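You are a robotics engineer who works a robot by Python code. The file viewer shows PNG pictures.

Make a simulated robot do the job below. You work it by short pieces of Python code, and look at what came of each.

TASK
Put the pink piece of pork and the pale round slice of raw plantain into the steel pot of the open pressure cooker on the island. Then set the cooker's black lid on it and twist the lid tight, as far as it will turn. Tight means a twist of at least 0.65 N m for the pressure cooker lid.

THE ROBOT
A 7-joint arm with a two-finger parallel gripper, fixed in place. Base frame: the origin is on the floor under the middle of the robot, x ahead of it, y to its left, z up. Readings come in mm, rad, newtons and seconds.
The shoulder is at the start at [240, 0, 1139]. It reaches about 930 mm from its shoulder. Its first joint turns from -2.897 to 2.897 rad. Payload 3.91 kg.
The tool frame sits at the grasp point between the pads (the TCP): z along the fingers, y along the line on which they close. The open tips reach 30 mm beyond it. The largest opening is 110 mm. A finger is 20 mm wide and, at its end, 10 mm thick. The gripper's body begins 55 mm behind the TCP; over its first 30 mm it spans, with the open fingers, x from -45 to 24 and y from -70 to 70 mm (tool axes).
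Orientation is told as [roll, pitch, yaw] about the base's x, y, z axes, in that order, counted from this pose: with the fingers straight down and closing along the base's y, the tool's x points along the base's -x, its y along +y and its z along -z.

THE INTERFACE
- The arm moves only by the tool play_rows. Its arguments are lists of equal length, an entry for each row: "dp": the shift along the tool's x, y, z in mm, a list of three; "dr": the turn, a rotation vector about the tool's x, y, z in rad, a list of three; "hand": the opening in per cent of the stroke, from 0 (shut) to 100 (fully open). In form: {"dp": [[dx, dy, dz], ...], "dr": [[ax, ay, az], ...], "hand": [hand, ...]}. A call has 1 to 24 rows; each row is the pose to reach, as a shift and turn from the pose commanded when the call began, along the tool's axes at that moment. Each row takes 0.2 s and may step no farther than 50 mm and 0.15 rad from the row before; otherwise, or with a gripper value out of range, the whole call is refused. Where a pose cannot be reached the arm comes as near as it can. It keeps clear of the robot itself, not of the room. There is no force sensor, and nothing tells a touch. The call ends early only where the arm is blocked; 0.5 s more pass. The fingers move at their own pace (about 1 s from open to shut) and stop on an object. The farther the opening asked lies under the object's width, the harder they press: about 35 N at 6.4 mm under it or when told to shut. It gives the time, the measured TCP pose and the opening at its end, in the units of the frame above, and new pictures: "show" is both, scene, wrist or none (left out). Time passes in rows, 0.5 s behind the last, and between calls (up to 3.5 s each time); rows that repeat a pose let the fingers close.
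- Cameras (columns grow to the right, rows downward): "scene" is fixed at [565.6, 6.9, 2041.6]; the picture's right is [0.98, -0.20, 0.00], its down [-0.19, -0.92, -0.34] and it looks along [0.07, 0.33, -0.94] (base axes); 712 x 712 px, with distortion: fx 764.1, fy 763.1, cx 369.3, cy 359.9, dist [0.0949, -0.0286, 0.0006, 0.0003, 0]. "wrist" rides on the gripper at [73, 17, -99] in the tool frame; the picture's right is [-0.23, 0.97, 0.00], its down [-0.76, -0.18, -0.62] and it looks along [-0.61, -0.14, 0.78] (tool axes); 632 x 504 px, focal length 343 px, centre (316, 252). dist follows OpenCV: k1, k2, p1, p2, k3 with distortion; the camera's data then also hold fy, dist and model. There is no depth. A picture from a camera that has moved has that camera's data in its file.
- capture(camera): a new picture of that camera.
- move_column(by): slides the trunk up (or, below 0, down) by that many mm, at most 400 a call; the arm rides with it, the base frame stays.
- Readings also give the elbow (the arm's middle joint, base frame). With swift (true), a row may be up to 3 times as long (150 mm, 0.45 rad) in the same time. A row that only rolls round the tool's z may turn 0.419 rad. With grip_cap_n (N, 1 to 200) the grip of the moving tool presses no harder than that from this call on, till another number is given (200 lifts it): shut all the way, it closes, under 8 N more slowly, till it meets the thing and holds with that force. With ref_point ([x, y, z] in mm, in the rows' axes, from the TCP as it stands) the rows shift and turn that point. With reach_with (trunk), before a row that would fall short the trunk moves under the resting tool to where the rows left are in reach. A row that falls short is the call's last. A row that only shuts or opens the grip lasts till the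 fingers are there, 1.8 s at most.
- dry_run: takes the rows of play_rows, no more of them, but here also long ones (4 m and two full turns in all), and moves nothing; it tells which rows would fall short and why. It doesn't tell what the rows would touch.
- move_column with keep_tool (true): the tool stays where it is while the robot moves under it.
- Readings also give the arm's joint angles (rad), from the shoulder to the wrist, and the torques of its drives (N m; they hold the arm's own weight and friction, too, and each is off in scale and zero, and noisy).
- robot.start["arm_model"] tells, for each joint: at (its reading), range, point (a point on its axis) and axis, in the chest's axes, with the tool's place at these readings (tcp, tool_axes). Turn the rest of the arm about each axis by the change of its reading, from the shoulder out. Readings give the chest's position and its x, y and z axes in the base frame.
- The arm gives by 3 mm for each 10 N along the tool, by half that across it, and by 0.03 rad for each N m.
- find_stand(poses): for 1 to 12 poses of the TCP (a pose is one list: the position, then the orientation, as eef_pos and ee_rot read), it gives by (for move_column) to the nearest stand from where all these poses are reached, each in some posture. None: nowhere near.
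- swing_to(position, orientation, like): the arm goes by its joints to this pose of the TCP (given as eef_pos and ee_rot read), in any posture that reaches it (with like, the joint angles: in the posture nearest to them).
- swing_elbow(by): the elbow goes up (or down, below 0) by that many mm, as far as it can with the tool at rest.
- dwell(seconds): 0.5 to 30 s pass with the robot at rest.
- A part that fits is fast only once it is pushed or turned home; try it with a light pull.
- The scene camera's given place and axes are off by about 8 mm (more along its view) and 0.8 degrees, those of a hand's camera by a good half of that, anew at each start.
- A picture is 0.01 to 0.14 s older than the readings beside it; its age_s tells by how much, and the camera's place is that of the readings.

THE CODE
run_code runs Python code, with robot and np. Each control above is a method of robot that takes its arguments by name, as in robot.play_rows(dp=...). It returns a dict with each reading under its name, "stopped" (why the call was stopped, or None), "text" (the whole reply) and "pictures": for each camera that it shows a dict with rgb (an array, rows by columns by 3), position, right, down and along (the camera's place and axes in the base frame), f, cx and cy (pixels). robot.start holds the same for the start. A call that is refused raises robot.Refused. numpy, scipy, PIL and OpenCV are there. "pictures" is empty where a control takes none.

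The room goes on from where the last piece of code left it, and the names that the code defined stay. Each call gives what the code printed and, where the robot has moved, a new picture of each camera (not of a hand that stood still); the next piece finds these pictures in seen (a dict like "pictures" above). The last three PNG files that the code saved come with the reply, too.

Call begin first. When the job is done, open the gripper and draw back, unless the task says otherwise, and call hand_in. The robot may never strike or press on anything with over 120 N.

Request:
begin()

```text
The code runs in /workdir/runs/start0.
time_s: 0.0
eef_pos: [429.1, 217.4, 1332.2]
ee_rot: [0.002, 0.0, 0.001]
grip_width: 110.2
joint angles: [0.391, 2.161, -0.773, 1.84, -0.696, 2.011, -1.23]
joint torques: [-0.1, 10.71, 8.15, -3.64, 0.0, -0.01, -0.03]
elbow: [512.3, -84.3, 1359.9]
trunk travel left (down, up): [-654.0, 29.0]
chest position: [139.4, -0.5, 1139.7]
chest axes: [[1.0, 0.0, 0.0], [0.0, 1.0, 0.0], [0.0, 0.0, 1.0]]
at 0 s; pictures: scene, wrist
```

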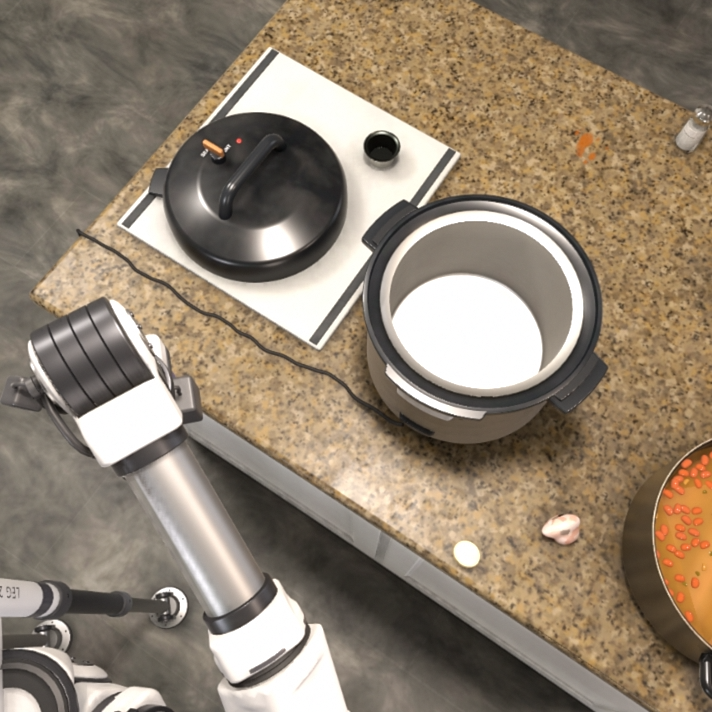

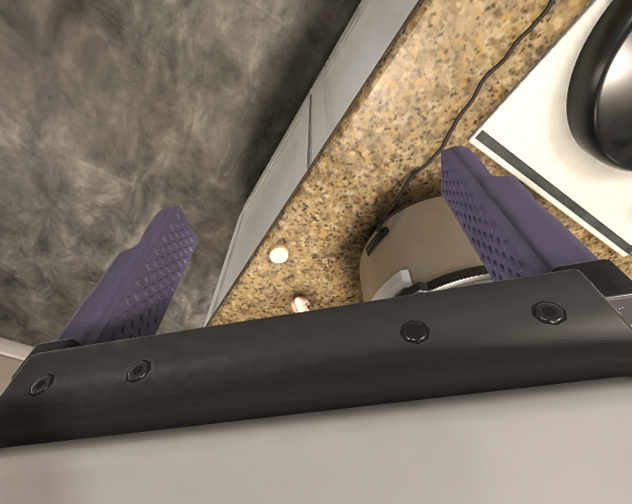

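```python
import numpy as np, cv2
from PIL import Image
s=robot.start
for k,v in s.items():
    if k!='pictures': print(k,v)
for c,p in s['pictures'].items():
    print(c,{k:(v if k!='rgb' else v.shape) for k,v in p.items()})
im=s['pictures']['scene']['rgb']
Image.fromarray(im[80:320,120:400]).resize((1120,960),Image.LANCZOS).save('a.png')
Image.fromarray(im[170:470,340:640]).resize((1200,1200),Image.LANCZOS).save('b.png')
Image.fromarray(im[480:600,420:620]).resize((1200,720),Image.LANCZOS).save('c.png')
```

```text
stopped None
text time_s: 0.0
eef_pos: [429.1, 217.4, 1332.2]
ee_rot: [0.002, 0.0, 0.001]
grip_width: 110.2
joint angles: [0.391, 2.161, -0.773, 1.84, -0.696, 2.011, -1.23]
joint torques: [-0.1, 10.71, 8.15, -3.64, 0.0, -0.01, -0.03]
elbow: [512.3, -84.3, 1359.9]
trunk travel left (down, up): [-654.0, 29.0]
chest position: [139.4, -0.5, 1139.7]
chest axes: [[1.0, 0.0, 0.0], [0.0, 1.0, 0.0], [0.0, 0.0, 1.0]]
time_s 0.0
eef_pos [429.1, 217.4, 1332.2]
ee_rot [0.002, 0.0, 0.001]
grip_width 110.2
joint angles [0.391, 2.161, -0.773, 1.84, -0.696, 2.011, -1.23]
joint torques [-0.1, 10.71, 8.15, -3.64, 0.0, -0.01, -0.03]
elbow [512.3, -84.3, 1359.9]
trunk travel left (down, up) [-654.0, 29.0]
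chest position [139.4, -0.5, 1139.7]
chest axes [[1.0, 0.0, 0.0], [0.0, 1.0, 0.0], [0.0, 0.0, 1.0]]
arm_model {'at': [0.3906, 2.16002, -0.77301, 1.83923, -0.69708, 2.00992, -1.22993], 'range': [[-2.86234, 2.86234], [-1.15192, 2.16421], [-2.56563, 2.56563], [0.03491, 2.56563], [-2.86234, 2.86234], [-2.00713, 2.00713], [-3.00197, 3.00197]], 'point': [[100.0, 0.0, 100.0], [100.0, 0.0, 0.0], [183.0, -34.2, 60.0], [373.2, -85.9, 221.0], [363.5, 9.0, 294.6], [289.6, 217.8, 399.0], [289.6, 217.9, 329.0]], 'axis': [[0.0, 0.0, -1.0], [-0.3808, -0.9247, 0.0], [0.7687, -0.3166, 0.5557], [-0.6314, -0.5141, 0.5805], [-0.3021, 0.8526, 0.4265], [-0.9426, -0.3339, -0.0001], [-0.0003, 0.0014, -1.0]], 'slides': [False, False, False, False, False, False, False], 'tcp': [289.5, 218.0, 194.0], 'tool_axes': [[-1.0, 0.0003, 0.0003], [0.0003, 1.0, 0.0014], [-0.0003, 0.0014, -1.0]]}
scene {'position': array([ 565.6,    6.9, 2041.6]), 'right': array([ 0.9791, -0.2036,  0.    ]), 'down': array([-0.1915, -0.921 , -0.3393]), 'along': array([ 0.0691,  0.3322, -0.9407]), 'f': 764.1, 'cx': 369.3, 'cy': 359.9, 'fy': 763.1, 'dist': array([ 0.0949, -0.0286,  0.0006,  0.0003,  0.    ]), 'model': 'radial', 'age_s': 0.034, 'rgb': (712, 712, 3)}
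wrist {'position': array([ 356.1,  234.1, 1431.4]), 'right': array([2.275e-01, 9.738e-01, 7.000e-04]), 'down': array([ 0.7615, -0.1784,  0.6231]), 'along': array([ 0.6069, -0.1413, -0.7821]), 'f': 343.3, 'cx': 316.0, 'cy': 252.0, 'age_s': 0.024, 'rgb': (504, 632, 3)}
at 0 s; pictures: a.png, b.png, c.png
```

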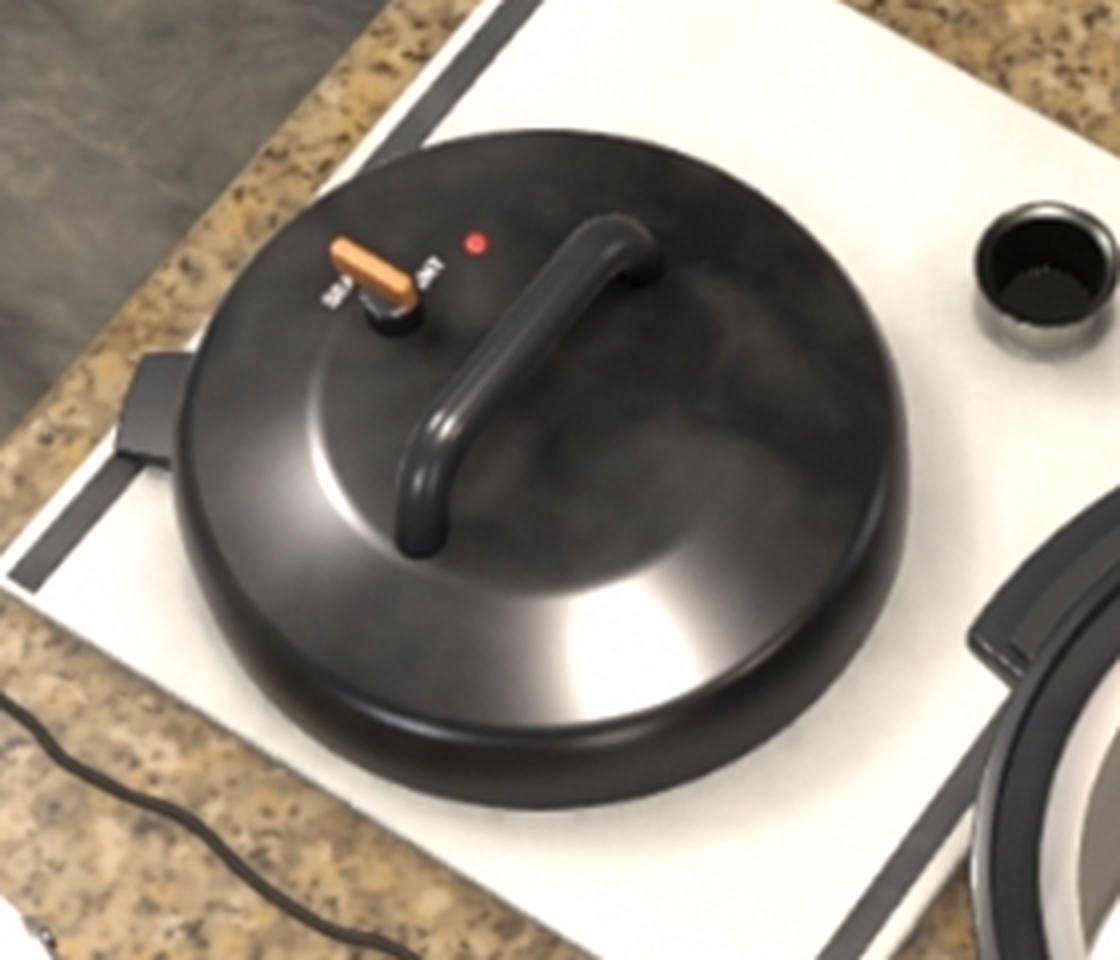

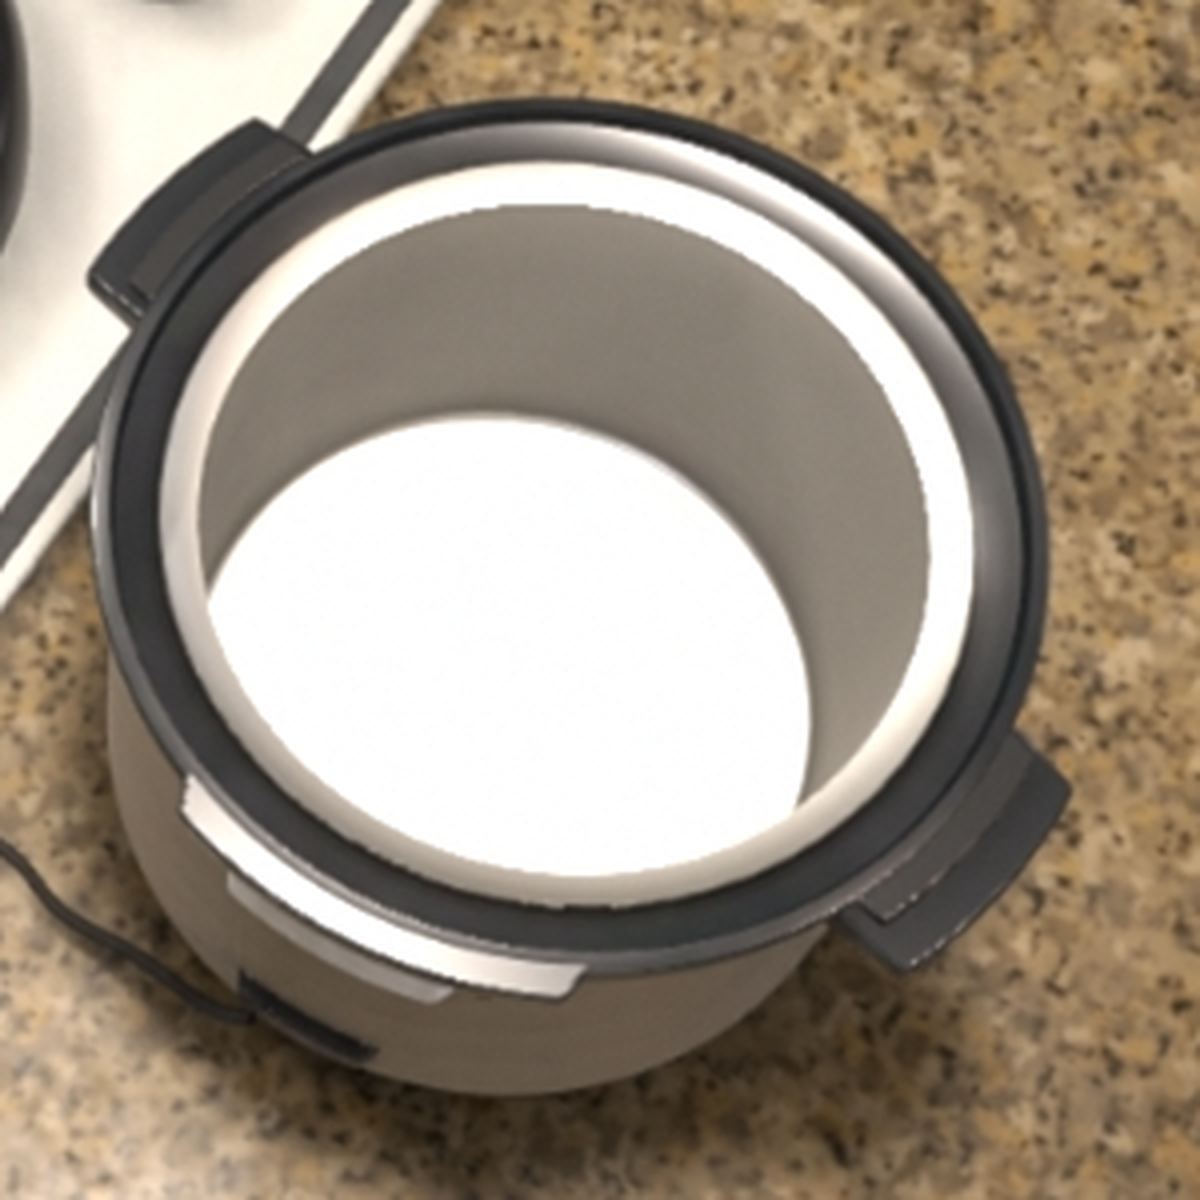

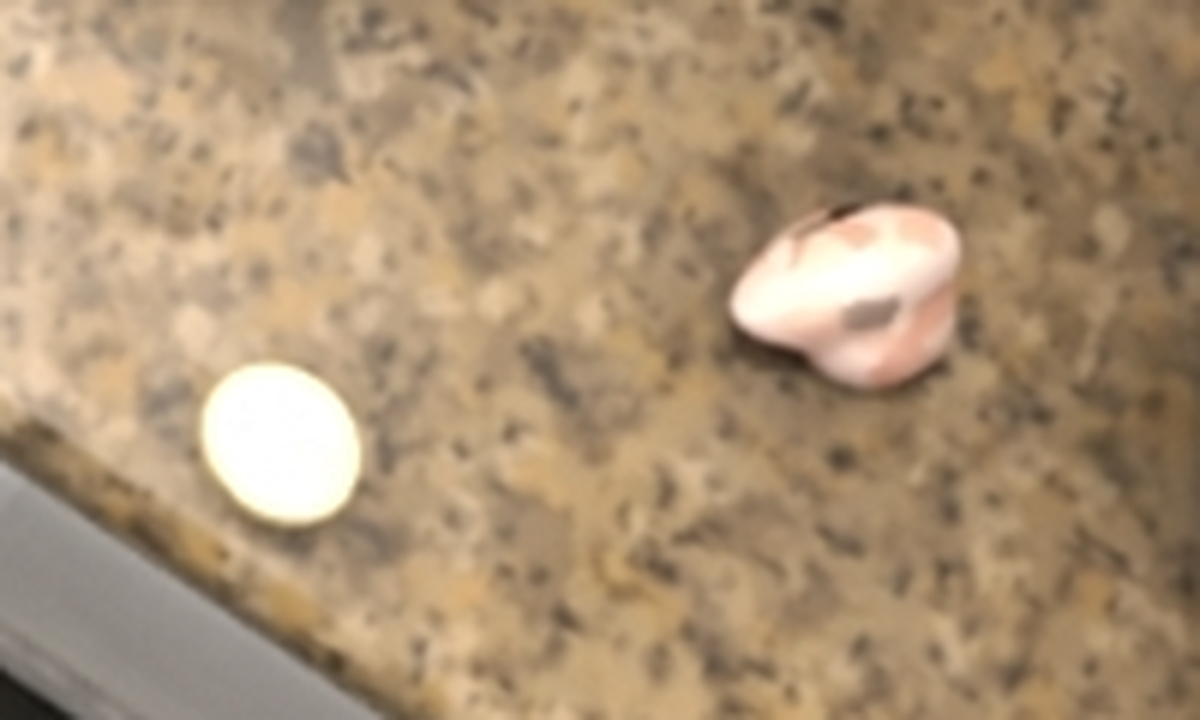

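```python
from scipy.spatial.transform import Rotation as Rot
from scipy.optimize import least_squares
np.set_printoptions(precision=3,suppress=True,linewidth=150)
def Kof(p): return np.array([[p['f'],0,p['cx']],[0,p.get('fy',p['f']),p['cy']],[0,0,1.]])
def Rc(p): return np.array([p['right'],p['down'],p['along']]).T
def ray(p,uv):
    d=np.array(p.get('dist',np.zeros(5)),float)
    n=cv2.undistortPoints(np.array(uv,float).reshape(-1,1,2),Kof(p),d).reshape(-1,2)
    r=np.c_[n,np.ones(len(n))]@Rc(p).T
    r/=np.linalg.norm(r,axis=1)[:,None]
    return r if np.ndim(uv)>1 else r[0]
def onz(p,uv,z):
    r=ray(p,uv); o=np.array(p['position'])
    return o+r*((z-o[2])/r[...,2])[...,None] if r.ndim>1 else o+r*(z-o[2])/r[2]
def proj(p,X):
    X=np.atleast_2d(np.array(X,float)); c=(X-p['position'])@Rc(p)
    d=np.array(p.get('dist',np.zeros(5)),float)
    return cv2.projectPoints(c,np.zeros(3),np.zeros(3),Kof(p),d)[0].reshape(-1,2)
def tri(obs):
    A=np.zeros((3,3));b=np.zeros(3)
    for p,uv in obs:
        r=ray(p,uv);M=np.eye(3)-np.outer(r,r);A+=M;b+=M@p['position']
    X=np.linalg.solve(A,b)
    return X,[float(np.round(np.linalg.norm(proj(p,X)[0]-uv),1)) for p,uv in obs]
S0=s['pictures']['scene'];W0=s['pictures']['wrist']
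print(tri([(S0,(467,554)),(W0,(279,255))]))
print(tri([(S0,(319,348)),(W0,(470,139))]))
print(tri([(S0,(562,529)),(W0,(301,304))]))
R0=np.diag([-1.,1,-1])
def Rof(rpy): return Rot.from_euler('xyz',rpy).as_matrix()@R0
def rpyof(R): return Rot.from_matrix(R@R0.T).as_euler('xyz')
```

```text
(array([718.049,  83.68 , 955.577]), [1.3, 1.0])
(array([573.883, 410.647, 966.788]), [6.1, 7.3])
(array([855.651,  89.444, 951.029]), [2.3, 1.5])
at 0 s; pictures: none, as the robot has not moved
```

```python
def fitc(P):
    A=np.c_[2*P[:,:2],np.ones(len(P))];b=(P[:,:2]**2).sum(1)
    x=np.linalg.lstsq(A,b,rcond=None)[0];c=x[:2];r=np.sqrt(x[2]+c@c)
    return c,r,np.std(np.linalg.norm(P[:,:2]-c,axis=1))
rim=np.array([(540,97),(750,135),(930,260),(1030,430),(1047,560),(1030,680),(780,935),(640,972),(130,690),(92,520),(105,400),(400,117)])/4+[340,170]-0.375
for z in (1100,1130,1160,1190): print(z,fitc(onz(S0,rim,z)))
base=np.array([(112,770),(160,920),(300,1040),(400,1080),(520,1096),(650,1070),(740,1020),(800,950)])/4+[340,170]-0.375
print('base',fitc(onz(S0,base,955)))
lid=np.array([(540,808),(700,770),(840,660),(300,720),(210,590),(420,792)])/4+[120,80]-.375
print('lid',fitc(onz(S0,lid,955)))
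lid=np.array([(540,128),(700,160),(830,260),(890,370),(300,215),(210,335),(420,146)])/4+[120,80]-.375
for z in (980,1000,1020):print('lid',z,fitc(onz(S0,lid,z)))
for uv in [(31,293),(650,712),(625,550),(712,440),(382,148),(695,130),(80,232)]: print(uv,onz(S0,uv,950))
for P in [(720,85,970),(855,90,970),(760,260,1100),(760,260,1350),(520,580,1050),(520,580,1330)]:
    print(P,[robot.find_stand(poses=[[*P,0,0,y]])['text'] for y in (0,)])
```

```text
1100 (array([800.159, 396.269]), np.float64(160.38762837732824), np.float64(0.6155279551894415))
1130 (array([792.686, 383.863]), np.float64(155.27757224806123), np.float64(0.5959168266256308))
1160 (array([785.213, 371.458]), np.float64(150.1675161187896), np.float64(0.5763056980618124))
1190 (array([777.74 , 359.052]), np.float64(145.0574599895181), np.float64(0.5566945694979802))
base (array([784.045, 375.833]), np.float64(143.10540392041543), np.float64(1.132771140919174))
lid (array([522.584, 693.164]), np.float64(140.38089894575765), np.float64(0.739734042333264))
lid 980 (array([524.091, 709.407]), np.float64(140.36928939295555), np.float64(1.3314560074031676))
lid 1000 (array([524.873, 696.172]), np.float64(137.72480391079645), np.float64(1.3063720585070933))
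lid 1020 (array([525.655, 682.937]), np.float64(135.08031842863792), np.float64(1.2812881096110236))
(31, 293) [157.685 606.121 950.   ]
(650, 712) [ 897.996 -146.281  950.   ]
(625, 550) [933.086  48.829 950.   ]
(712, 440) [1103.154  172.231  950.   ]
(382, 148) [743.521 758.062 950.   ]
(695, 130) [1258.399  680.554  950.   ]
(80, 232) [239.009 698.451 950.   ]
(720, 85, 970) ['by: 0.0']
(855, 90, 970) ['by: 0.0']
(760, 260, 1100) ['by: 0.0']
(760, 260, 1350) ['by: None']
(520, 580, 1050) ['by: 0.0']
(520, 580, 1330) ['by: None']
at 0 s; pictures: scene, wrist
```

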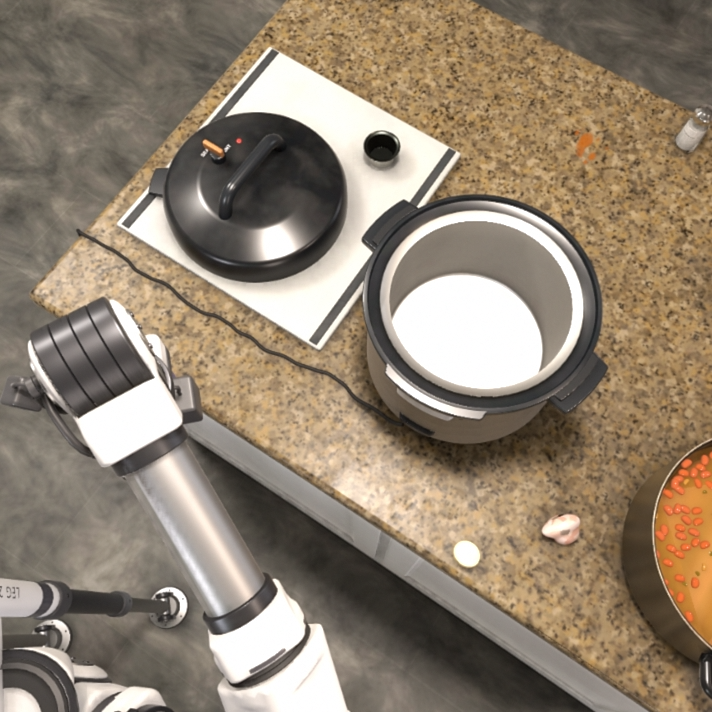

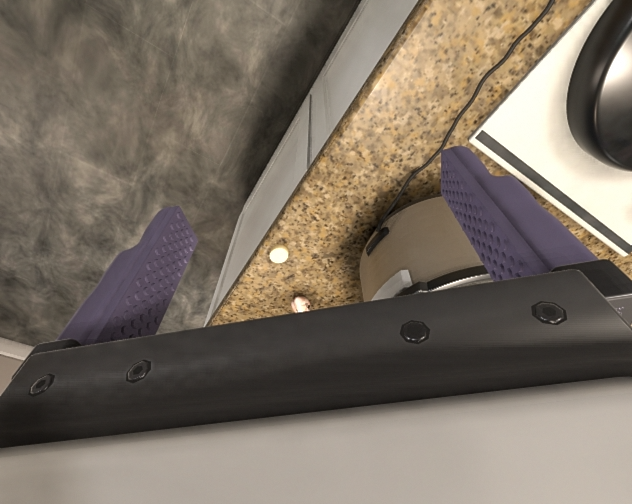

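```python
from scipy.spatial.transform import Slerp
class St: pass
G=St(); G.P=np.array(s['eef_pos']);G.R=Rof(s['ee_rot']);G.hand=100;G.last=s;G.views=[]
def show(r):
    print('t',r.get('time_s'),'pos',r['eef_pos'],'rot',r['ee_rot'],'w',r['grip_width'],'stop',r['stopped'])
    print('   q',r['joint angles'],'tau',r['joint torques'],'elb',r['elbow'],'chest z',r['chest position'][2])
def err():
    r=G.last
    return np.array(r['eef_pos'])-G.P, Rot.from_matrix(Rof(r['ee_rot'])@G.R.T).as_rotvec()
def sync():
    G.P=np.array(G.last['eef_pos']);G.R=Rof(G.last['ee_rot'])
def rows(poses):
    return ([ (G.R.T@(np.array(P)-G.P)).tolist() for P,R in poses],[Rot.from_matrix(G.R.T@R).as_rotvec().tolist() for P,R in poses])
def play(poses,hand=None,verbose=True,**kw):
    if hand is None: hand=G.hand
    hands=[hand]*len(poses) if np.isscalar(hand) else list(hand)
    for i in range(0,len(poses),24):
        ch=poses[i:i+24];dp,dr=rows(ch)
        r=robot.play_rows(dp=dp,dr=dr,hand=[float(h) for h in hands[i:i+24]],**kw)
        G.last=r;G.P=np.array(ch[-1][0],float);G.R=ch[-1][1];G.hand=hands[i:i+24][-1]
        e=err()
        if r['stopped'] or np.linalg.norm(e[0])>12:
            print('!!',r['text']);print('err',e);return r
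    if verbose: show(r);print('   err',e[0],e[1])
    return r
def line(P,R=None,step=25,astep=0.08,P0=None,Ra=None):
    if P0 is None:P0=G.P
    if Ra is None:Ra=G.R
    if R is None:R=Ra
    P=np.array(P,float);rv=Rot.from_matrix(Ra.T@R).as_rotvec()
    n=int(max(1,np.ceil(np.linalg.norm(P-P0)/step),np.ceil(np.linalg.norm(rv)/astep)))
    return [(P0+(P-P0)*k/n,Ra@Rot.from_rotvec(rv*k/n).as_matrix()) for k in range(1,n+1)]
def dry(poses):
    dp,dr=rows(poses)
    return robot.dry_run(dp=dp,dr=dr,hand=[G.hand]*len(dp))
def go(P,R=None,hand=None,step=25,astep=0.08,**kw):
    return play(line(P,R,step,astep),hand,**kw)
def grip(h,n=1,**kw): return play([(G.P,G.R)]*n,h,**kw)
def RY(yaw,lean=0,roll=0):
    # yaw (deg), lean (deg): fingers point outward along the yaw direction
    return Rot.from_euler('z',yaw,degrees=True).as_matrix()@Rot.from_euler('y',-lean,degrees=True).as_matrix()@Rot.from_euler('x',roll,degrees=True).as_matrix()@R0
def cap(c='wrist'):
    r=robot.capture(camera=c);return r['pictures'][c]
def crop(p,box,k,name):
    x0,y0,x1,y1=box
    Image.fromarray(p['rgb'][y0:y1,x0:x1]).resize(((x1-x0)*k,(y1-y0)*k),Image.BICUBIC).save(name)
AM=s['arm_model']
def fk(q,chest=(139.4,-0.5,1139.7),pts=False):
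    R=np.eye(3);t=np.zeros(3);out=[]
    for i in range(7):
        a=np.array(AM['axis'][i]);a=a/np.linalg.norm(a);p=np.array(AM['point'][i])
        out.append((R@p+t+chest,R@a))
        Ri=Rot.from_rotvec(a*(q[i]-AM['at'][i])).as_matrix()
        t=R@(p-Ri@p)+t;R=R@Ri
    P=R@np.array(AM['tcp'])+t+chest;Rt=R@np.array(AM['tool_axes']).T
    return (P,Rt,out) if pts else (P,Rt)
print(RY(0,20)[:,2])
d=dry([((600,300,1290),RY(25,0))]);print(d)
d=dry([((560,540,1260),RY(60,0))]);print(d['text'])
```

```text
[ 0.342  0.    -0.94 ]
{'stopped': None, 'text': 'every row is in reach', 'every row is in reach': '', 'pictures': {}}
every row is in reach
at 0 s; pictures: scene, wrist
```

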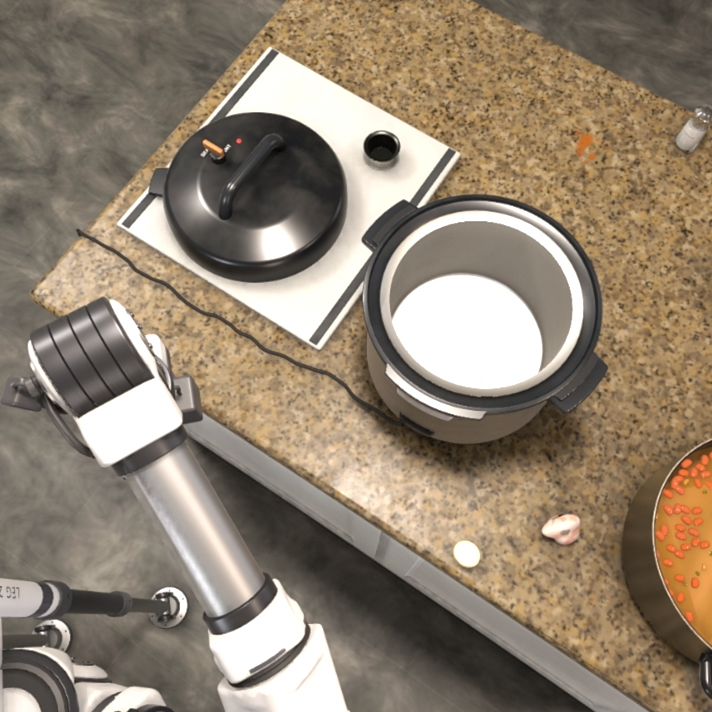

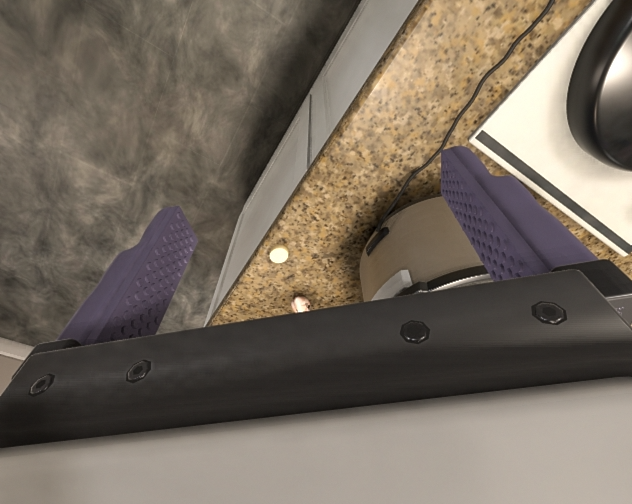

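```python
G.views=[W0]
path=line((660,300,1295),RY(30,15))
print(dry(path)['text'])
r=play(path)
w=cap();G.views.append(w);crop(w,(0,0,632,380),2,'a.png')
```

```text
every row is in reach
t 2.5 pos [659.9, 302.2, 1295.4] rot [-0.006, -0.257, 0.525] w 110.2 stop None
   q [0.185, 2.005, -1.068, 1.454, -1.367, 1.923, -2.267] tau [0.35, 17.92, 11.28, -1.84, -0.1, -0.25, -0.01] elb [561.5, -28.3, 1304.7] chest z 1140.1
   err [-0.1  2.2  0.4] [-0.007  0.001 -0.   ]
at 2 s; pictures: scene, wrist, a.png
```

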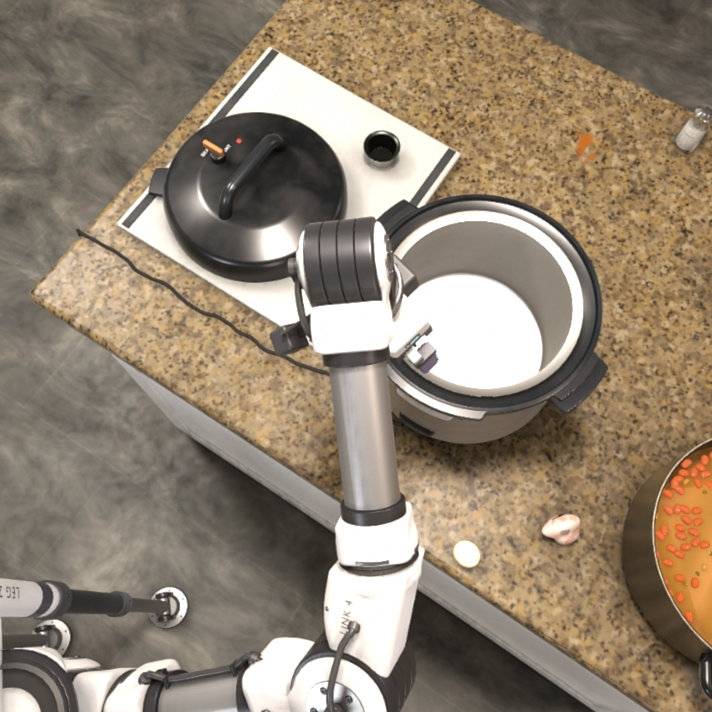

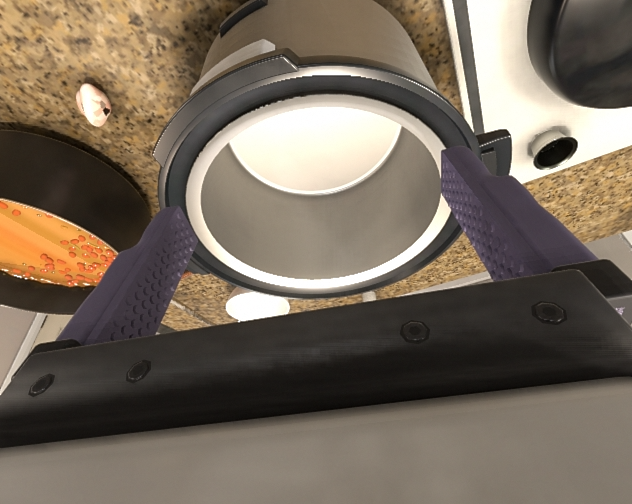

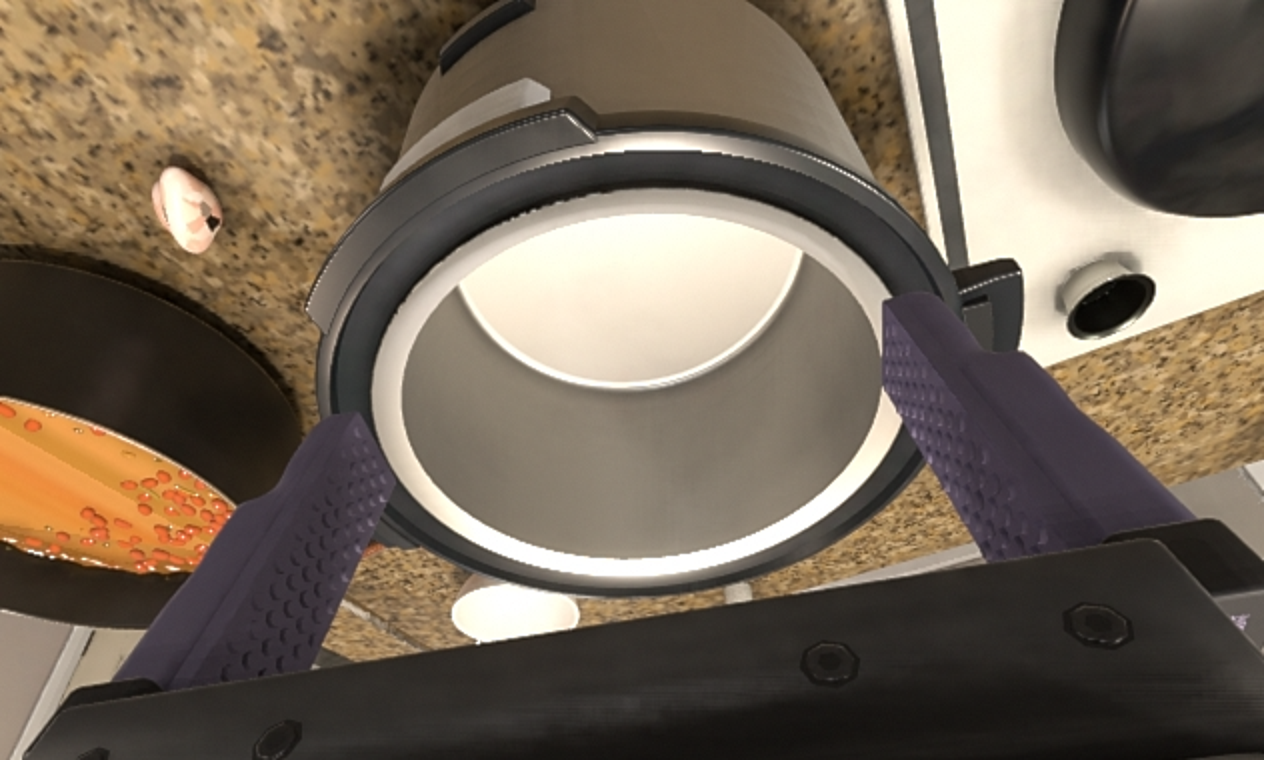

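```python
def look(P,R,name=None):
    path=line(P,R)
    t=''.join(dry(path[i:i+24])['text'] for i in range(0,min(len(path),24),24))
    if t!='every row is in reach': print('SKIP',t);return
    play(path);robot.dwell(seconds=0.5)
    w=cap();G.views.append(w)
    if name:crop(w,(0,0,632,380),2,name)
    return w
look((760,370,1260),RY(20,10),'a.png')
look((600,560,1260),RY(35,15),'b.png')
look((500,660,1190),RY(50,20),'c.png')
```

```text
t 4.2 pos [760.4, 370.3, 1261.2] rot [-0.001, -0.173, 0.347] w 110.2 stop None
   q [-0.175, 2.005, -1.328, 0.834, -1.513, 1.904, -2.433] tau [0.16, 22.89, 9.03, -0.53, -0.15, -0.22, 0.05] elb [551.2, 89.7, 1294.6] chest z 1140.1
   err [0.4 0.3 1.2] [-0.001  0.001 -0.002]
t 7.2 pos [601.0, 560.5, 1259.3] rot [0.0, -0.258, 0.611] w 110.2 stop None
   q [-0.611, 2.019, -1.408, 0.752, -1.557, 1.82, -2.37] tau [-0.49, 23.16, 8.03, -1.0, -0.07, -0.11, -0.04] elb [482.4, 211.7, 1302.2] chest z 1140.1
   err [ 1.   0.5 -0.7] [-0.002  0.003  0.   ]
t 9.5 pos [500.6, 660.8, 1190.6] rot [-0.002, -0.351, 0.87] w 110.2 stop None
   q [-0.796, 1.922, -1.468, 0.813, -1.627, 1.628, -2.398] tau [-0.16, 23.77, 9.34, -0.74, -0.26, -0.31, -0.01] elb [448.0, 261.8, 1265.8] chest z 1140.1
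   err [0.6 0.8 0.6] [ 0.    -0.003 -0.003]
at 10 s; pictures: scene, wrist, a.png, b.png, c.png
```

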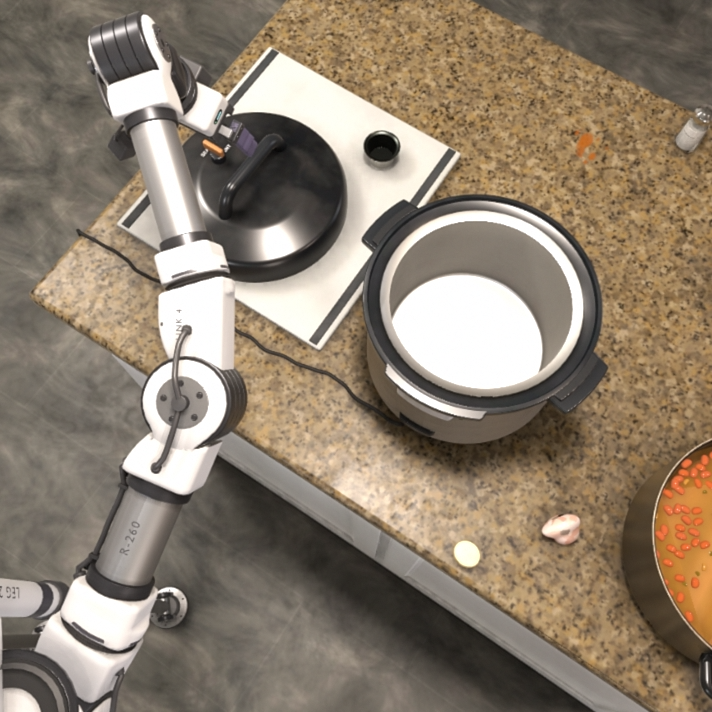

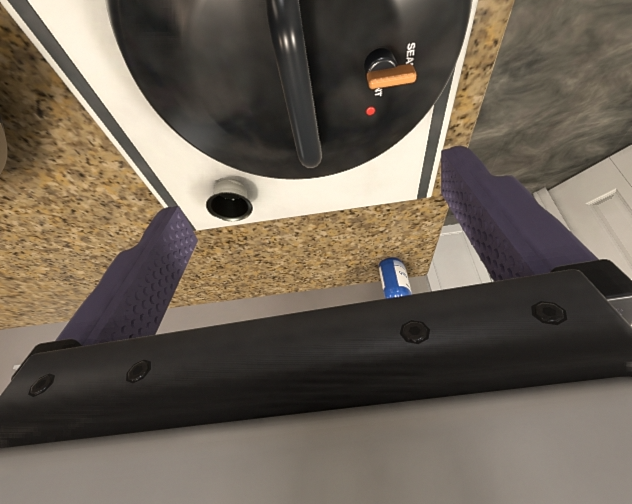

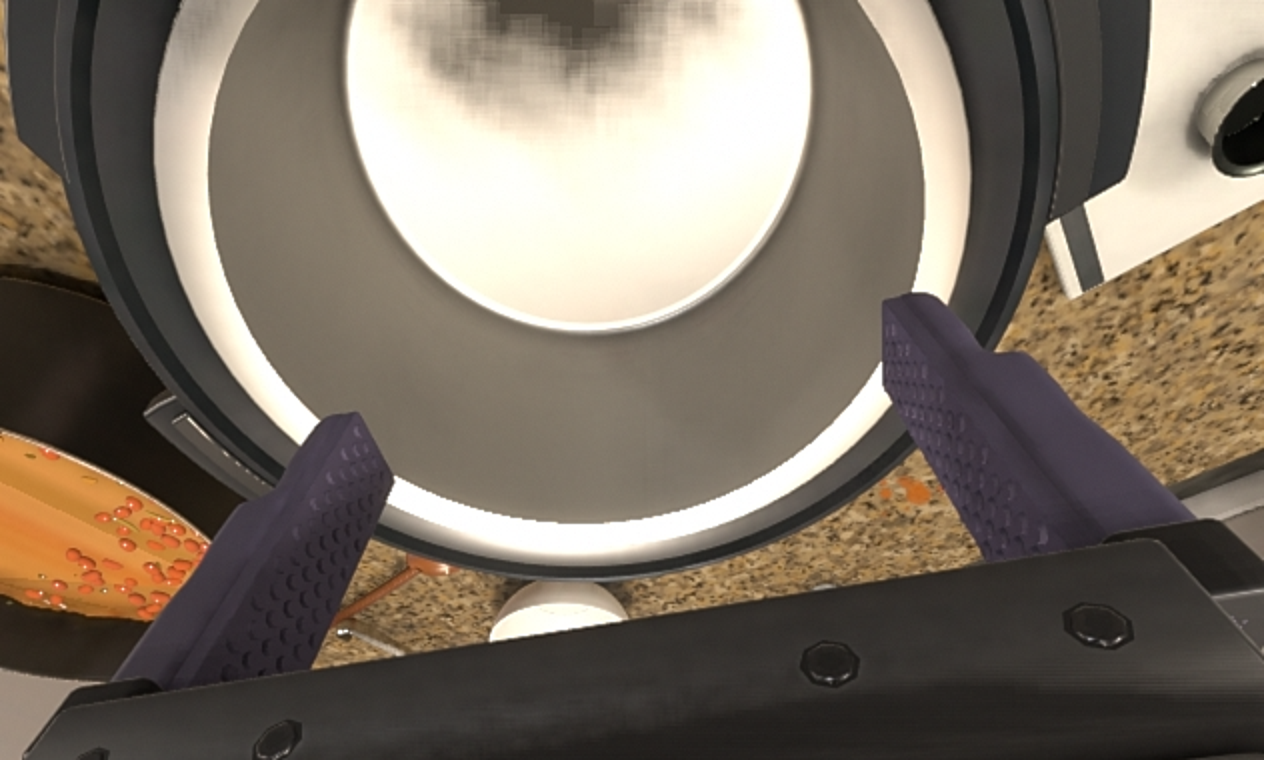

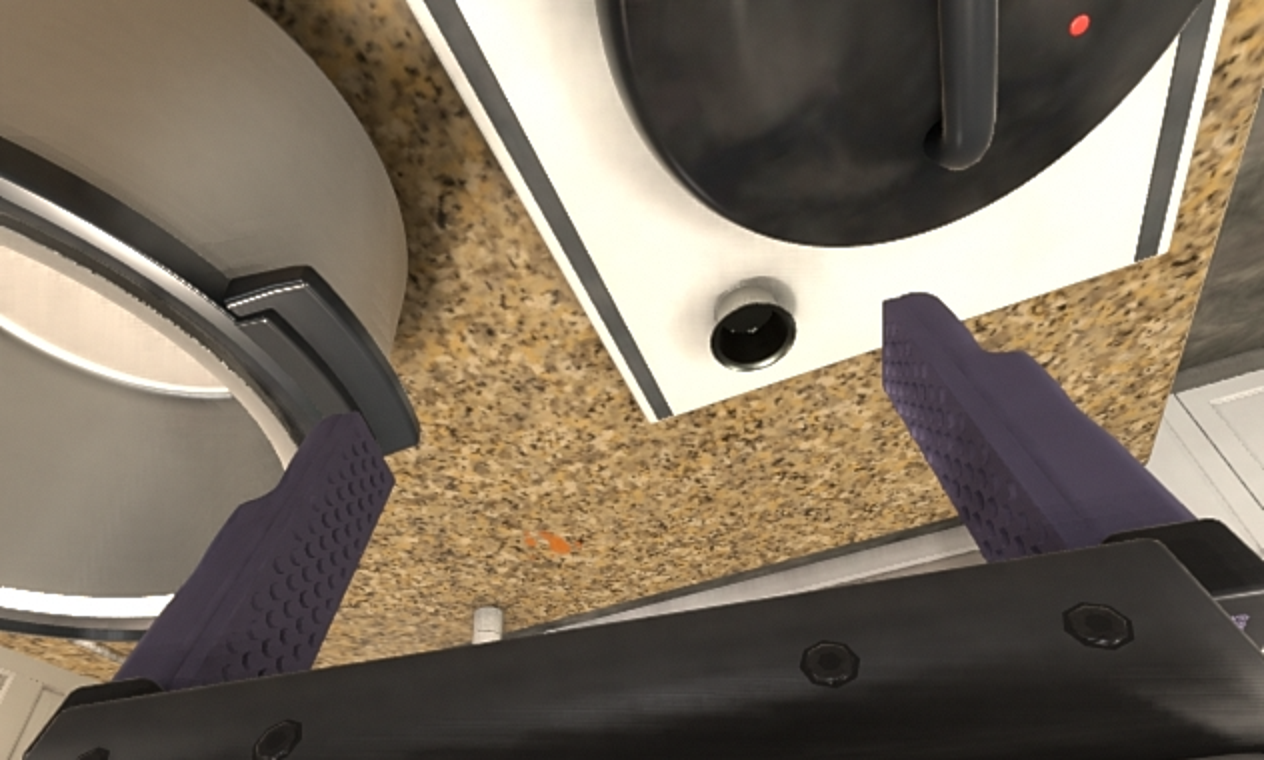

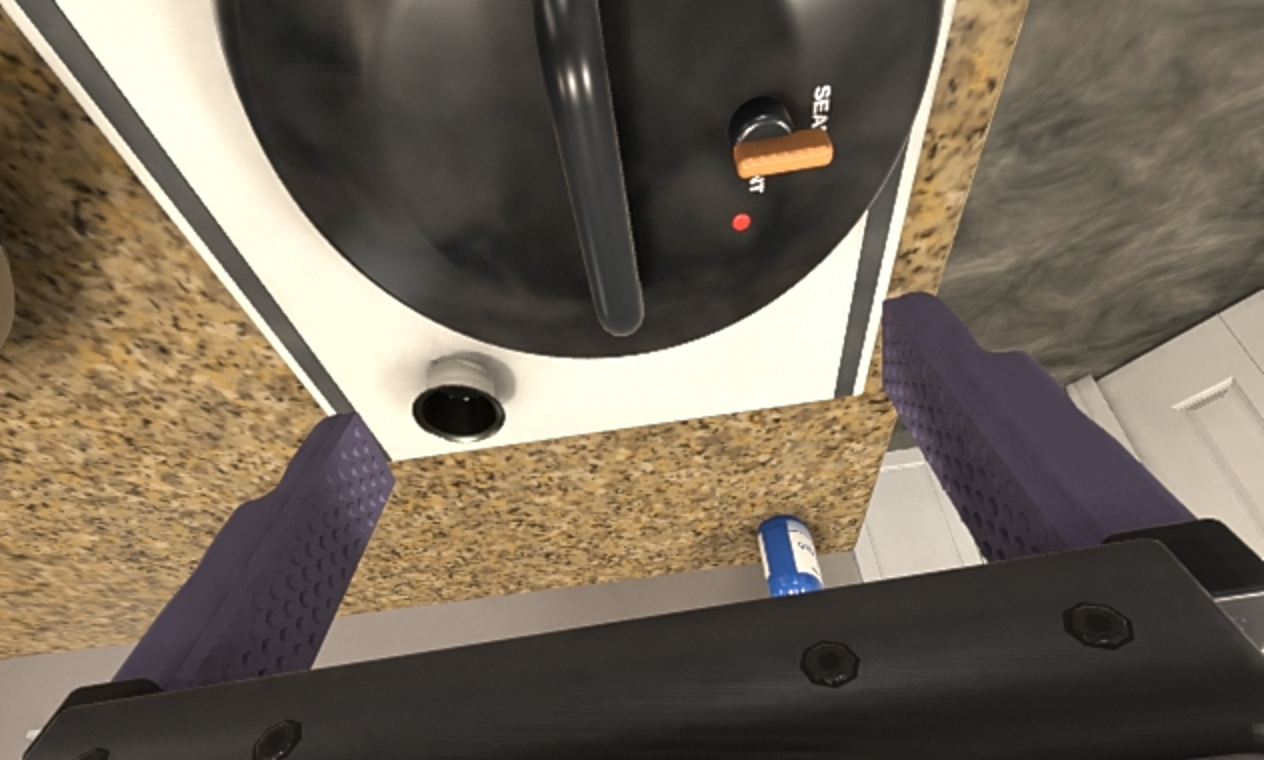

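```python
look((450,590,1190),RY(50,10),'a.png')
look((440,640,1170),RY(0,5,15),'b.png')
look((520,520,1200),RY(60,20),'c.png')
```

```text
t 11.2 pos [451.0, 590.5, 1191.6] rot [-0.002, -0.174, 0.866] w 110.2 stop None
   q [-0.644, 1.916, -1.358, 1.127, -1.485, 1.803, -2.201] tau [0.1, 21.45, 10.87, -0.77, -0.08, -0.08, -0.02] elb [486.4, 231.5, 1268.2] chest z 1139.4
   err [1.  0.5 1.6] [-0.002 -0.001 -0.007]
t 14.3 pos [440.2, 640.1, 1169.6] rot [0.259, -0.088, 0.001] w 110.2 stop None
   q [-0.712, 1.88, -1.393, 1.058, -1.529, 1.641, -1.354] tau [-0.06, 23.01, 11.16, -0.95, -0.05, -0.28, -0.01] elb [477.3, 248.6, 1253.1] chest z 1139.4
   err [ 0.2  0.1 -0.4] [-0.003 -0.001  0.001]
t 17.9 pos [520.4, 521.0, 1199.6] rot [0.003, -0.351, 1.043] w 110.2 stop None
   q [-0.29, 1.894, -1.244, 1.477, -1.518, 1.662, -2.367] tau [-0.26, 18.86, 12.2, -2.07, -0.14, -0.2, -0.01] elb [553.4, 127.4, 1263.4] chest z 1138.5
   err [ 0.4  1.  -0.4] [ 0.003  0.001 -0.003]
at 18 s; pictures: scene, wrist, a.png, b.png, c.png
```

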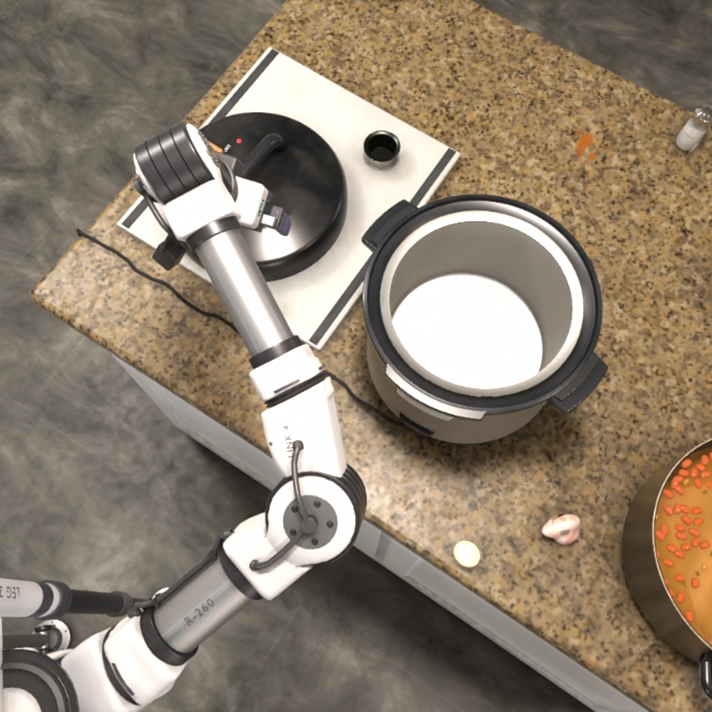

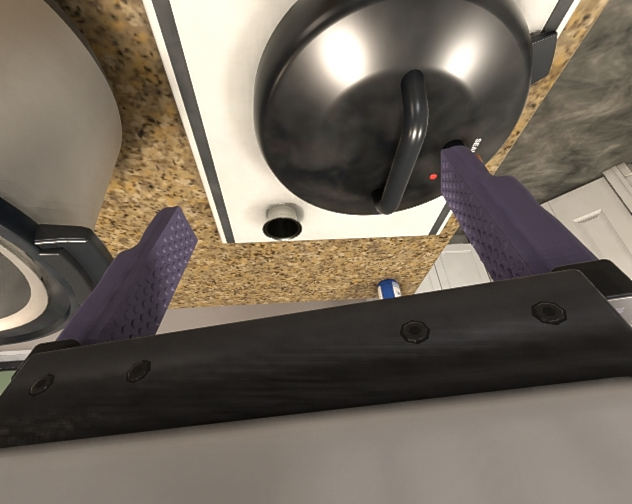

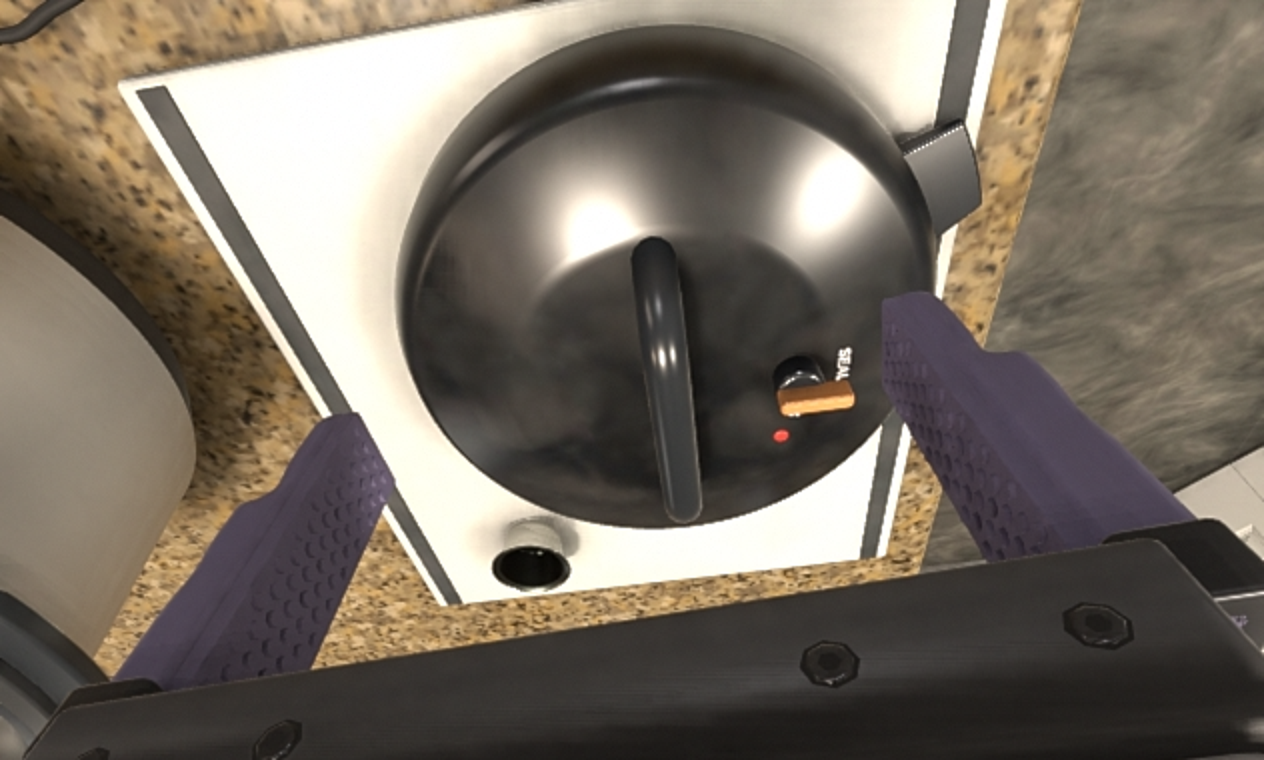

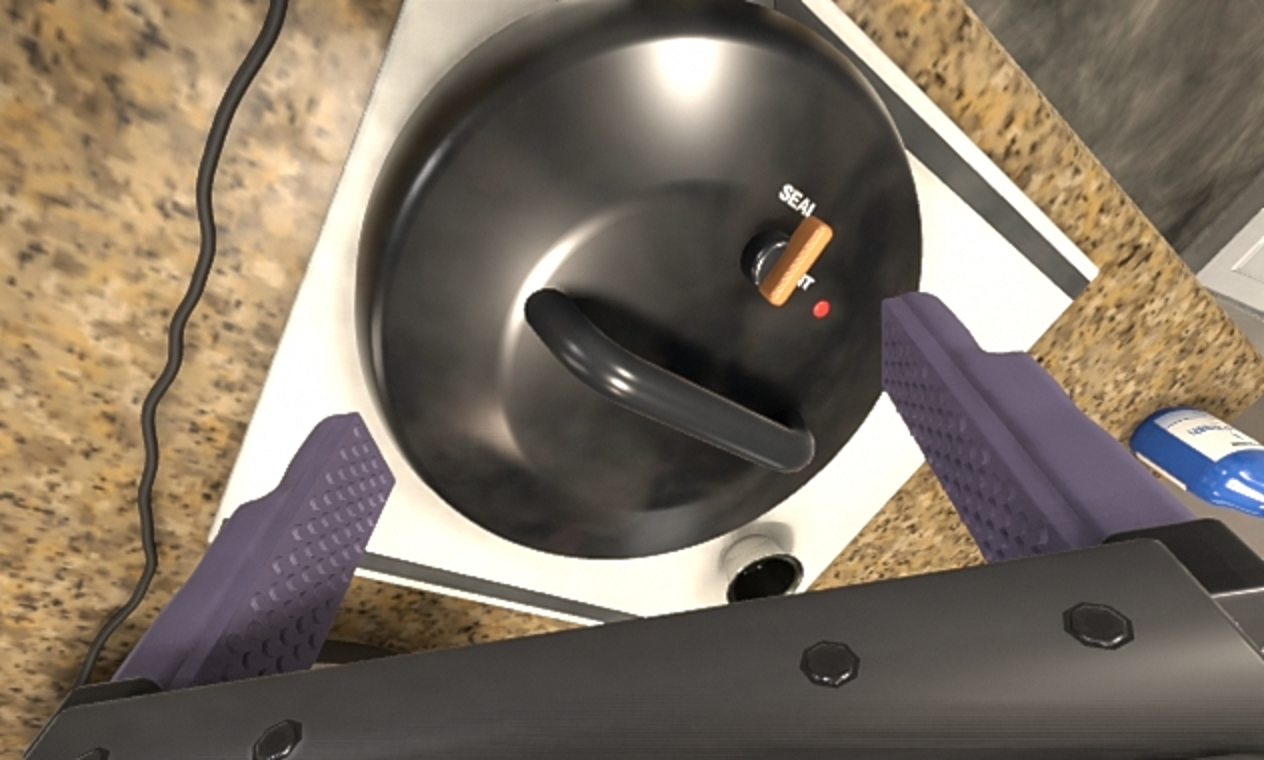

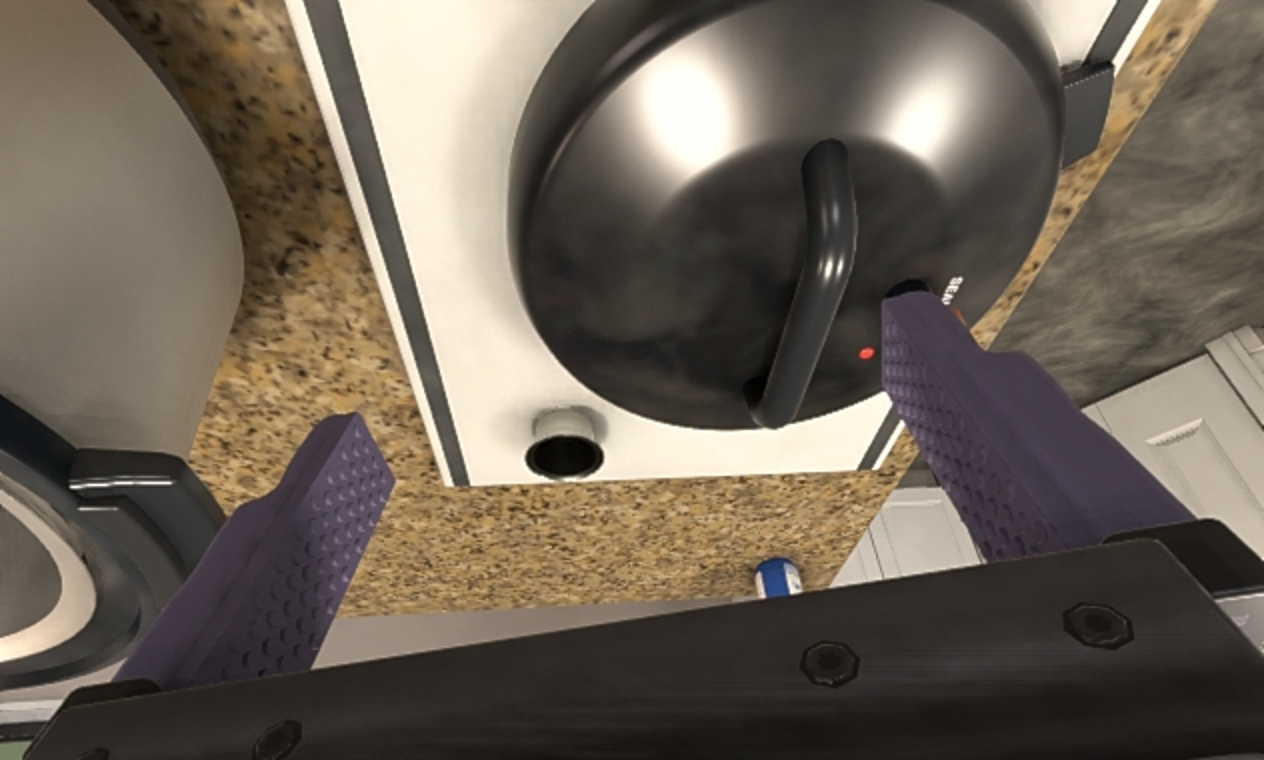

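```python
go((520,440,1270),RY(30,10))
look((640,100,1270),RY(0,0))
look((720,70,1120),RY(0,0),'a.png')
look((780,70,1120),RY(-30,0),'b.png')
look((840,70,1100),RY(-10,5),'c.png')
```

```text
t 20.2 pos [520.3, 439.4, 1270.4] rot [-0.003, -0.176, 0.522] w 110.2 stop None
   q [-0.22, 2.046, -1.19, 1.412, -1.3, 1.929, -1.909] tau [-0.68, 17.54, 10.34, -2.48, -0.1, 0.04, -0.04] elb [537.8, 101.9, 1314.1] chest z 1138.6
   err [ 0.3 -0.6  0.4] [-0.002 -0.003 -0.002]
t 23.8 pos [639.1, 100.2, 1270.1] rot [0.002, -0.001, -0.003] w 110.2 stop None
   q [0.721, 1.997, -1.018, 1.691, -1.028, 2.007, -1.923] tau [-0.18, 15.67, 10.24, -2.91, -0.08, 0.03, 0.0] elb [499.7, -188.7, 1304.3] chest z 1139.5
   err [-0.9  0.2  0.1] [ 0.002 -0.001 -0.003]
t 26.2 pos [721.7, 69.5, 1119.2] rot [0.0, -0.001, -0.001] w 110.2 stop None
   q [0.759, 1.819, -1.295, 1.728, -1.274, 1.792, -2.103] tau [0.18, 18.04, 12.99, -1.33, -0.06, -0.08, 0.04] elb [512.7, -215.0, 1234.8] chest z 1137.2
   err [ 1.7 -0.5 -0.8] [-0.    -0.001 -0.001]
t 28.4 pos [780.8, 69.1, 1120.0] rot [0.0, 0.004, -0.529] w 110.2 stop None
   q [0.656, 1.859, -1.389, 1.491, -1.292, 1.768, -1.724] tau [0.08, 19.13, 12.39, -1.15, 0.06, 0.02, 0.02] elb [534.0, -182.5, 1244.6] chest z 1137.1
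   err [ 0.8 -0.9  0. ] [ 0.002  0.003 -0.005]
t 30.4 pos [840.5, 70.5, 1099.2] rot [-0.001, -0.086, -0.171] w 110.2 stop None
   q [0.564, 1.82, -1.438, 1.328, -1.431, 1.707, -2.18] tau [0.88, 21.49, 12.36, -1.46, -0.15, -0.13, 0.0] elb [553.9, -155.8, 1230.7] chest z 1137.1
   err [ 0.5  0.5 -0.8] [-0.001  0.001  0.003]
at 31 s; pictures: scene, wrist, a.png, b.png, c.png
```

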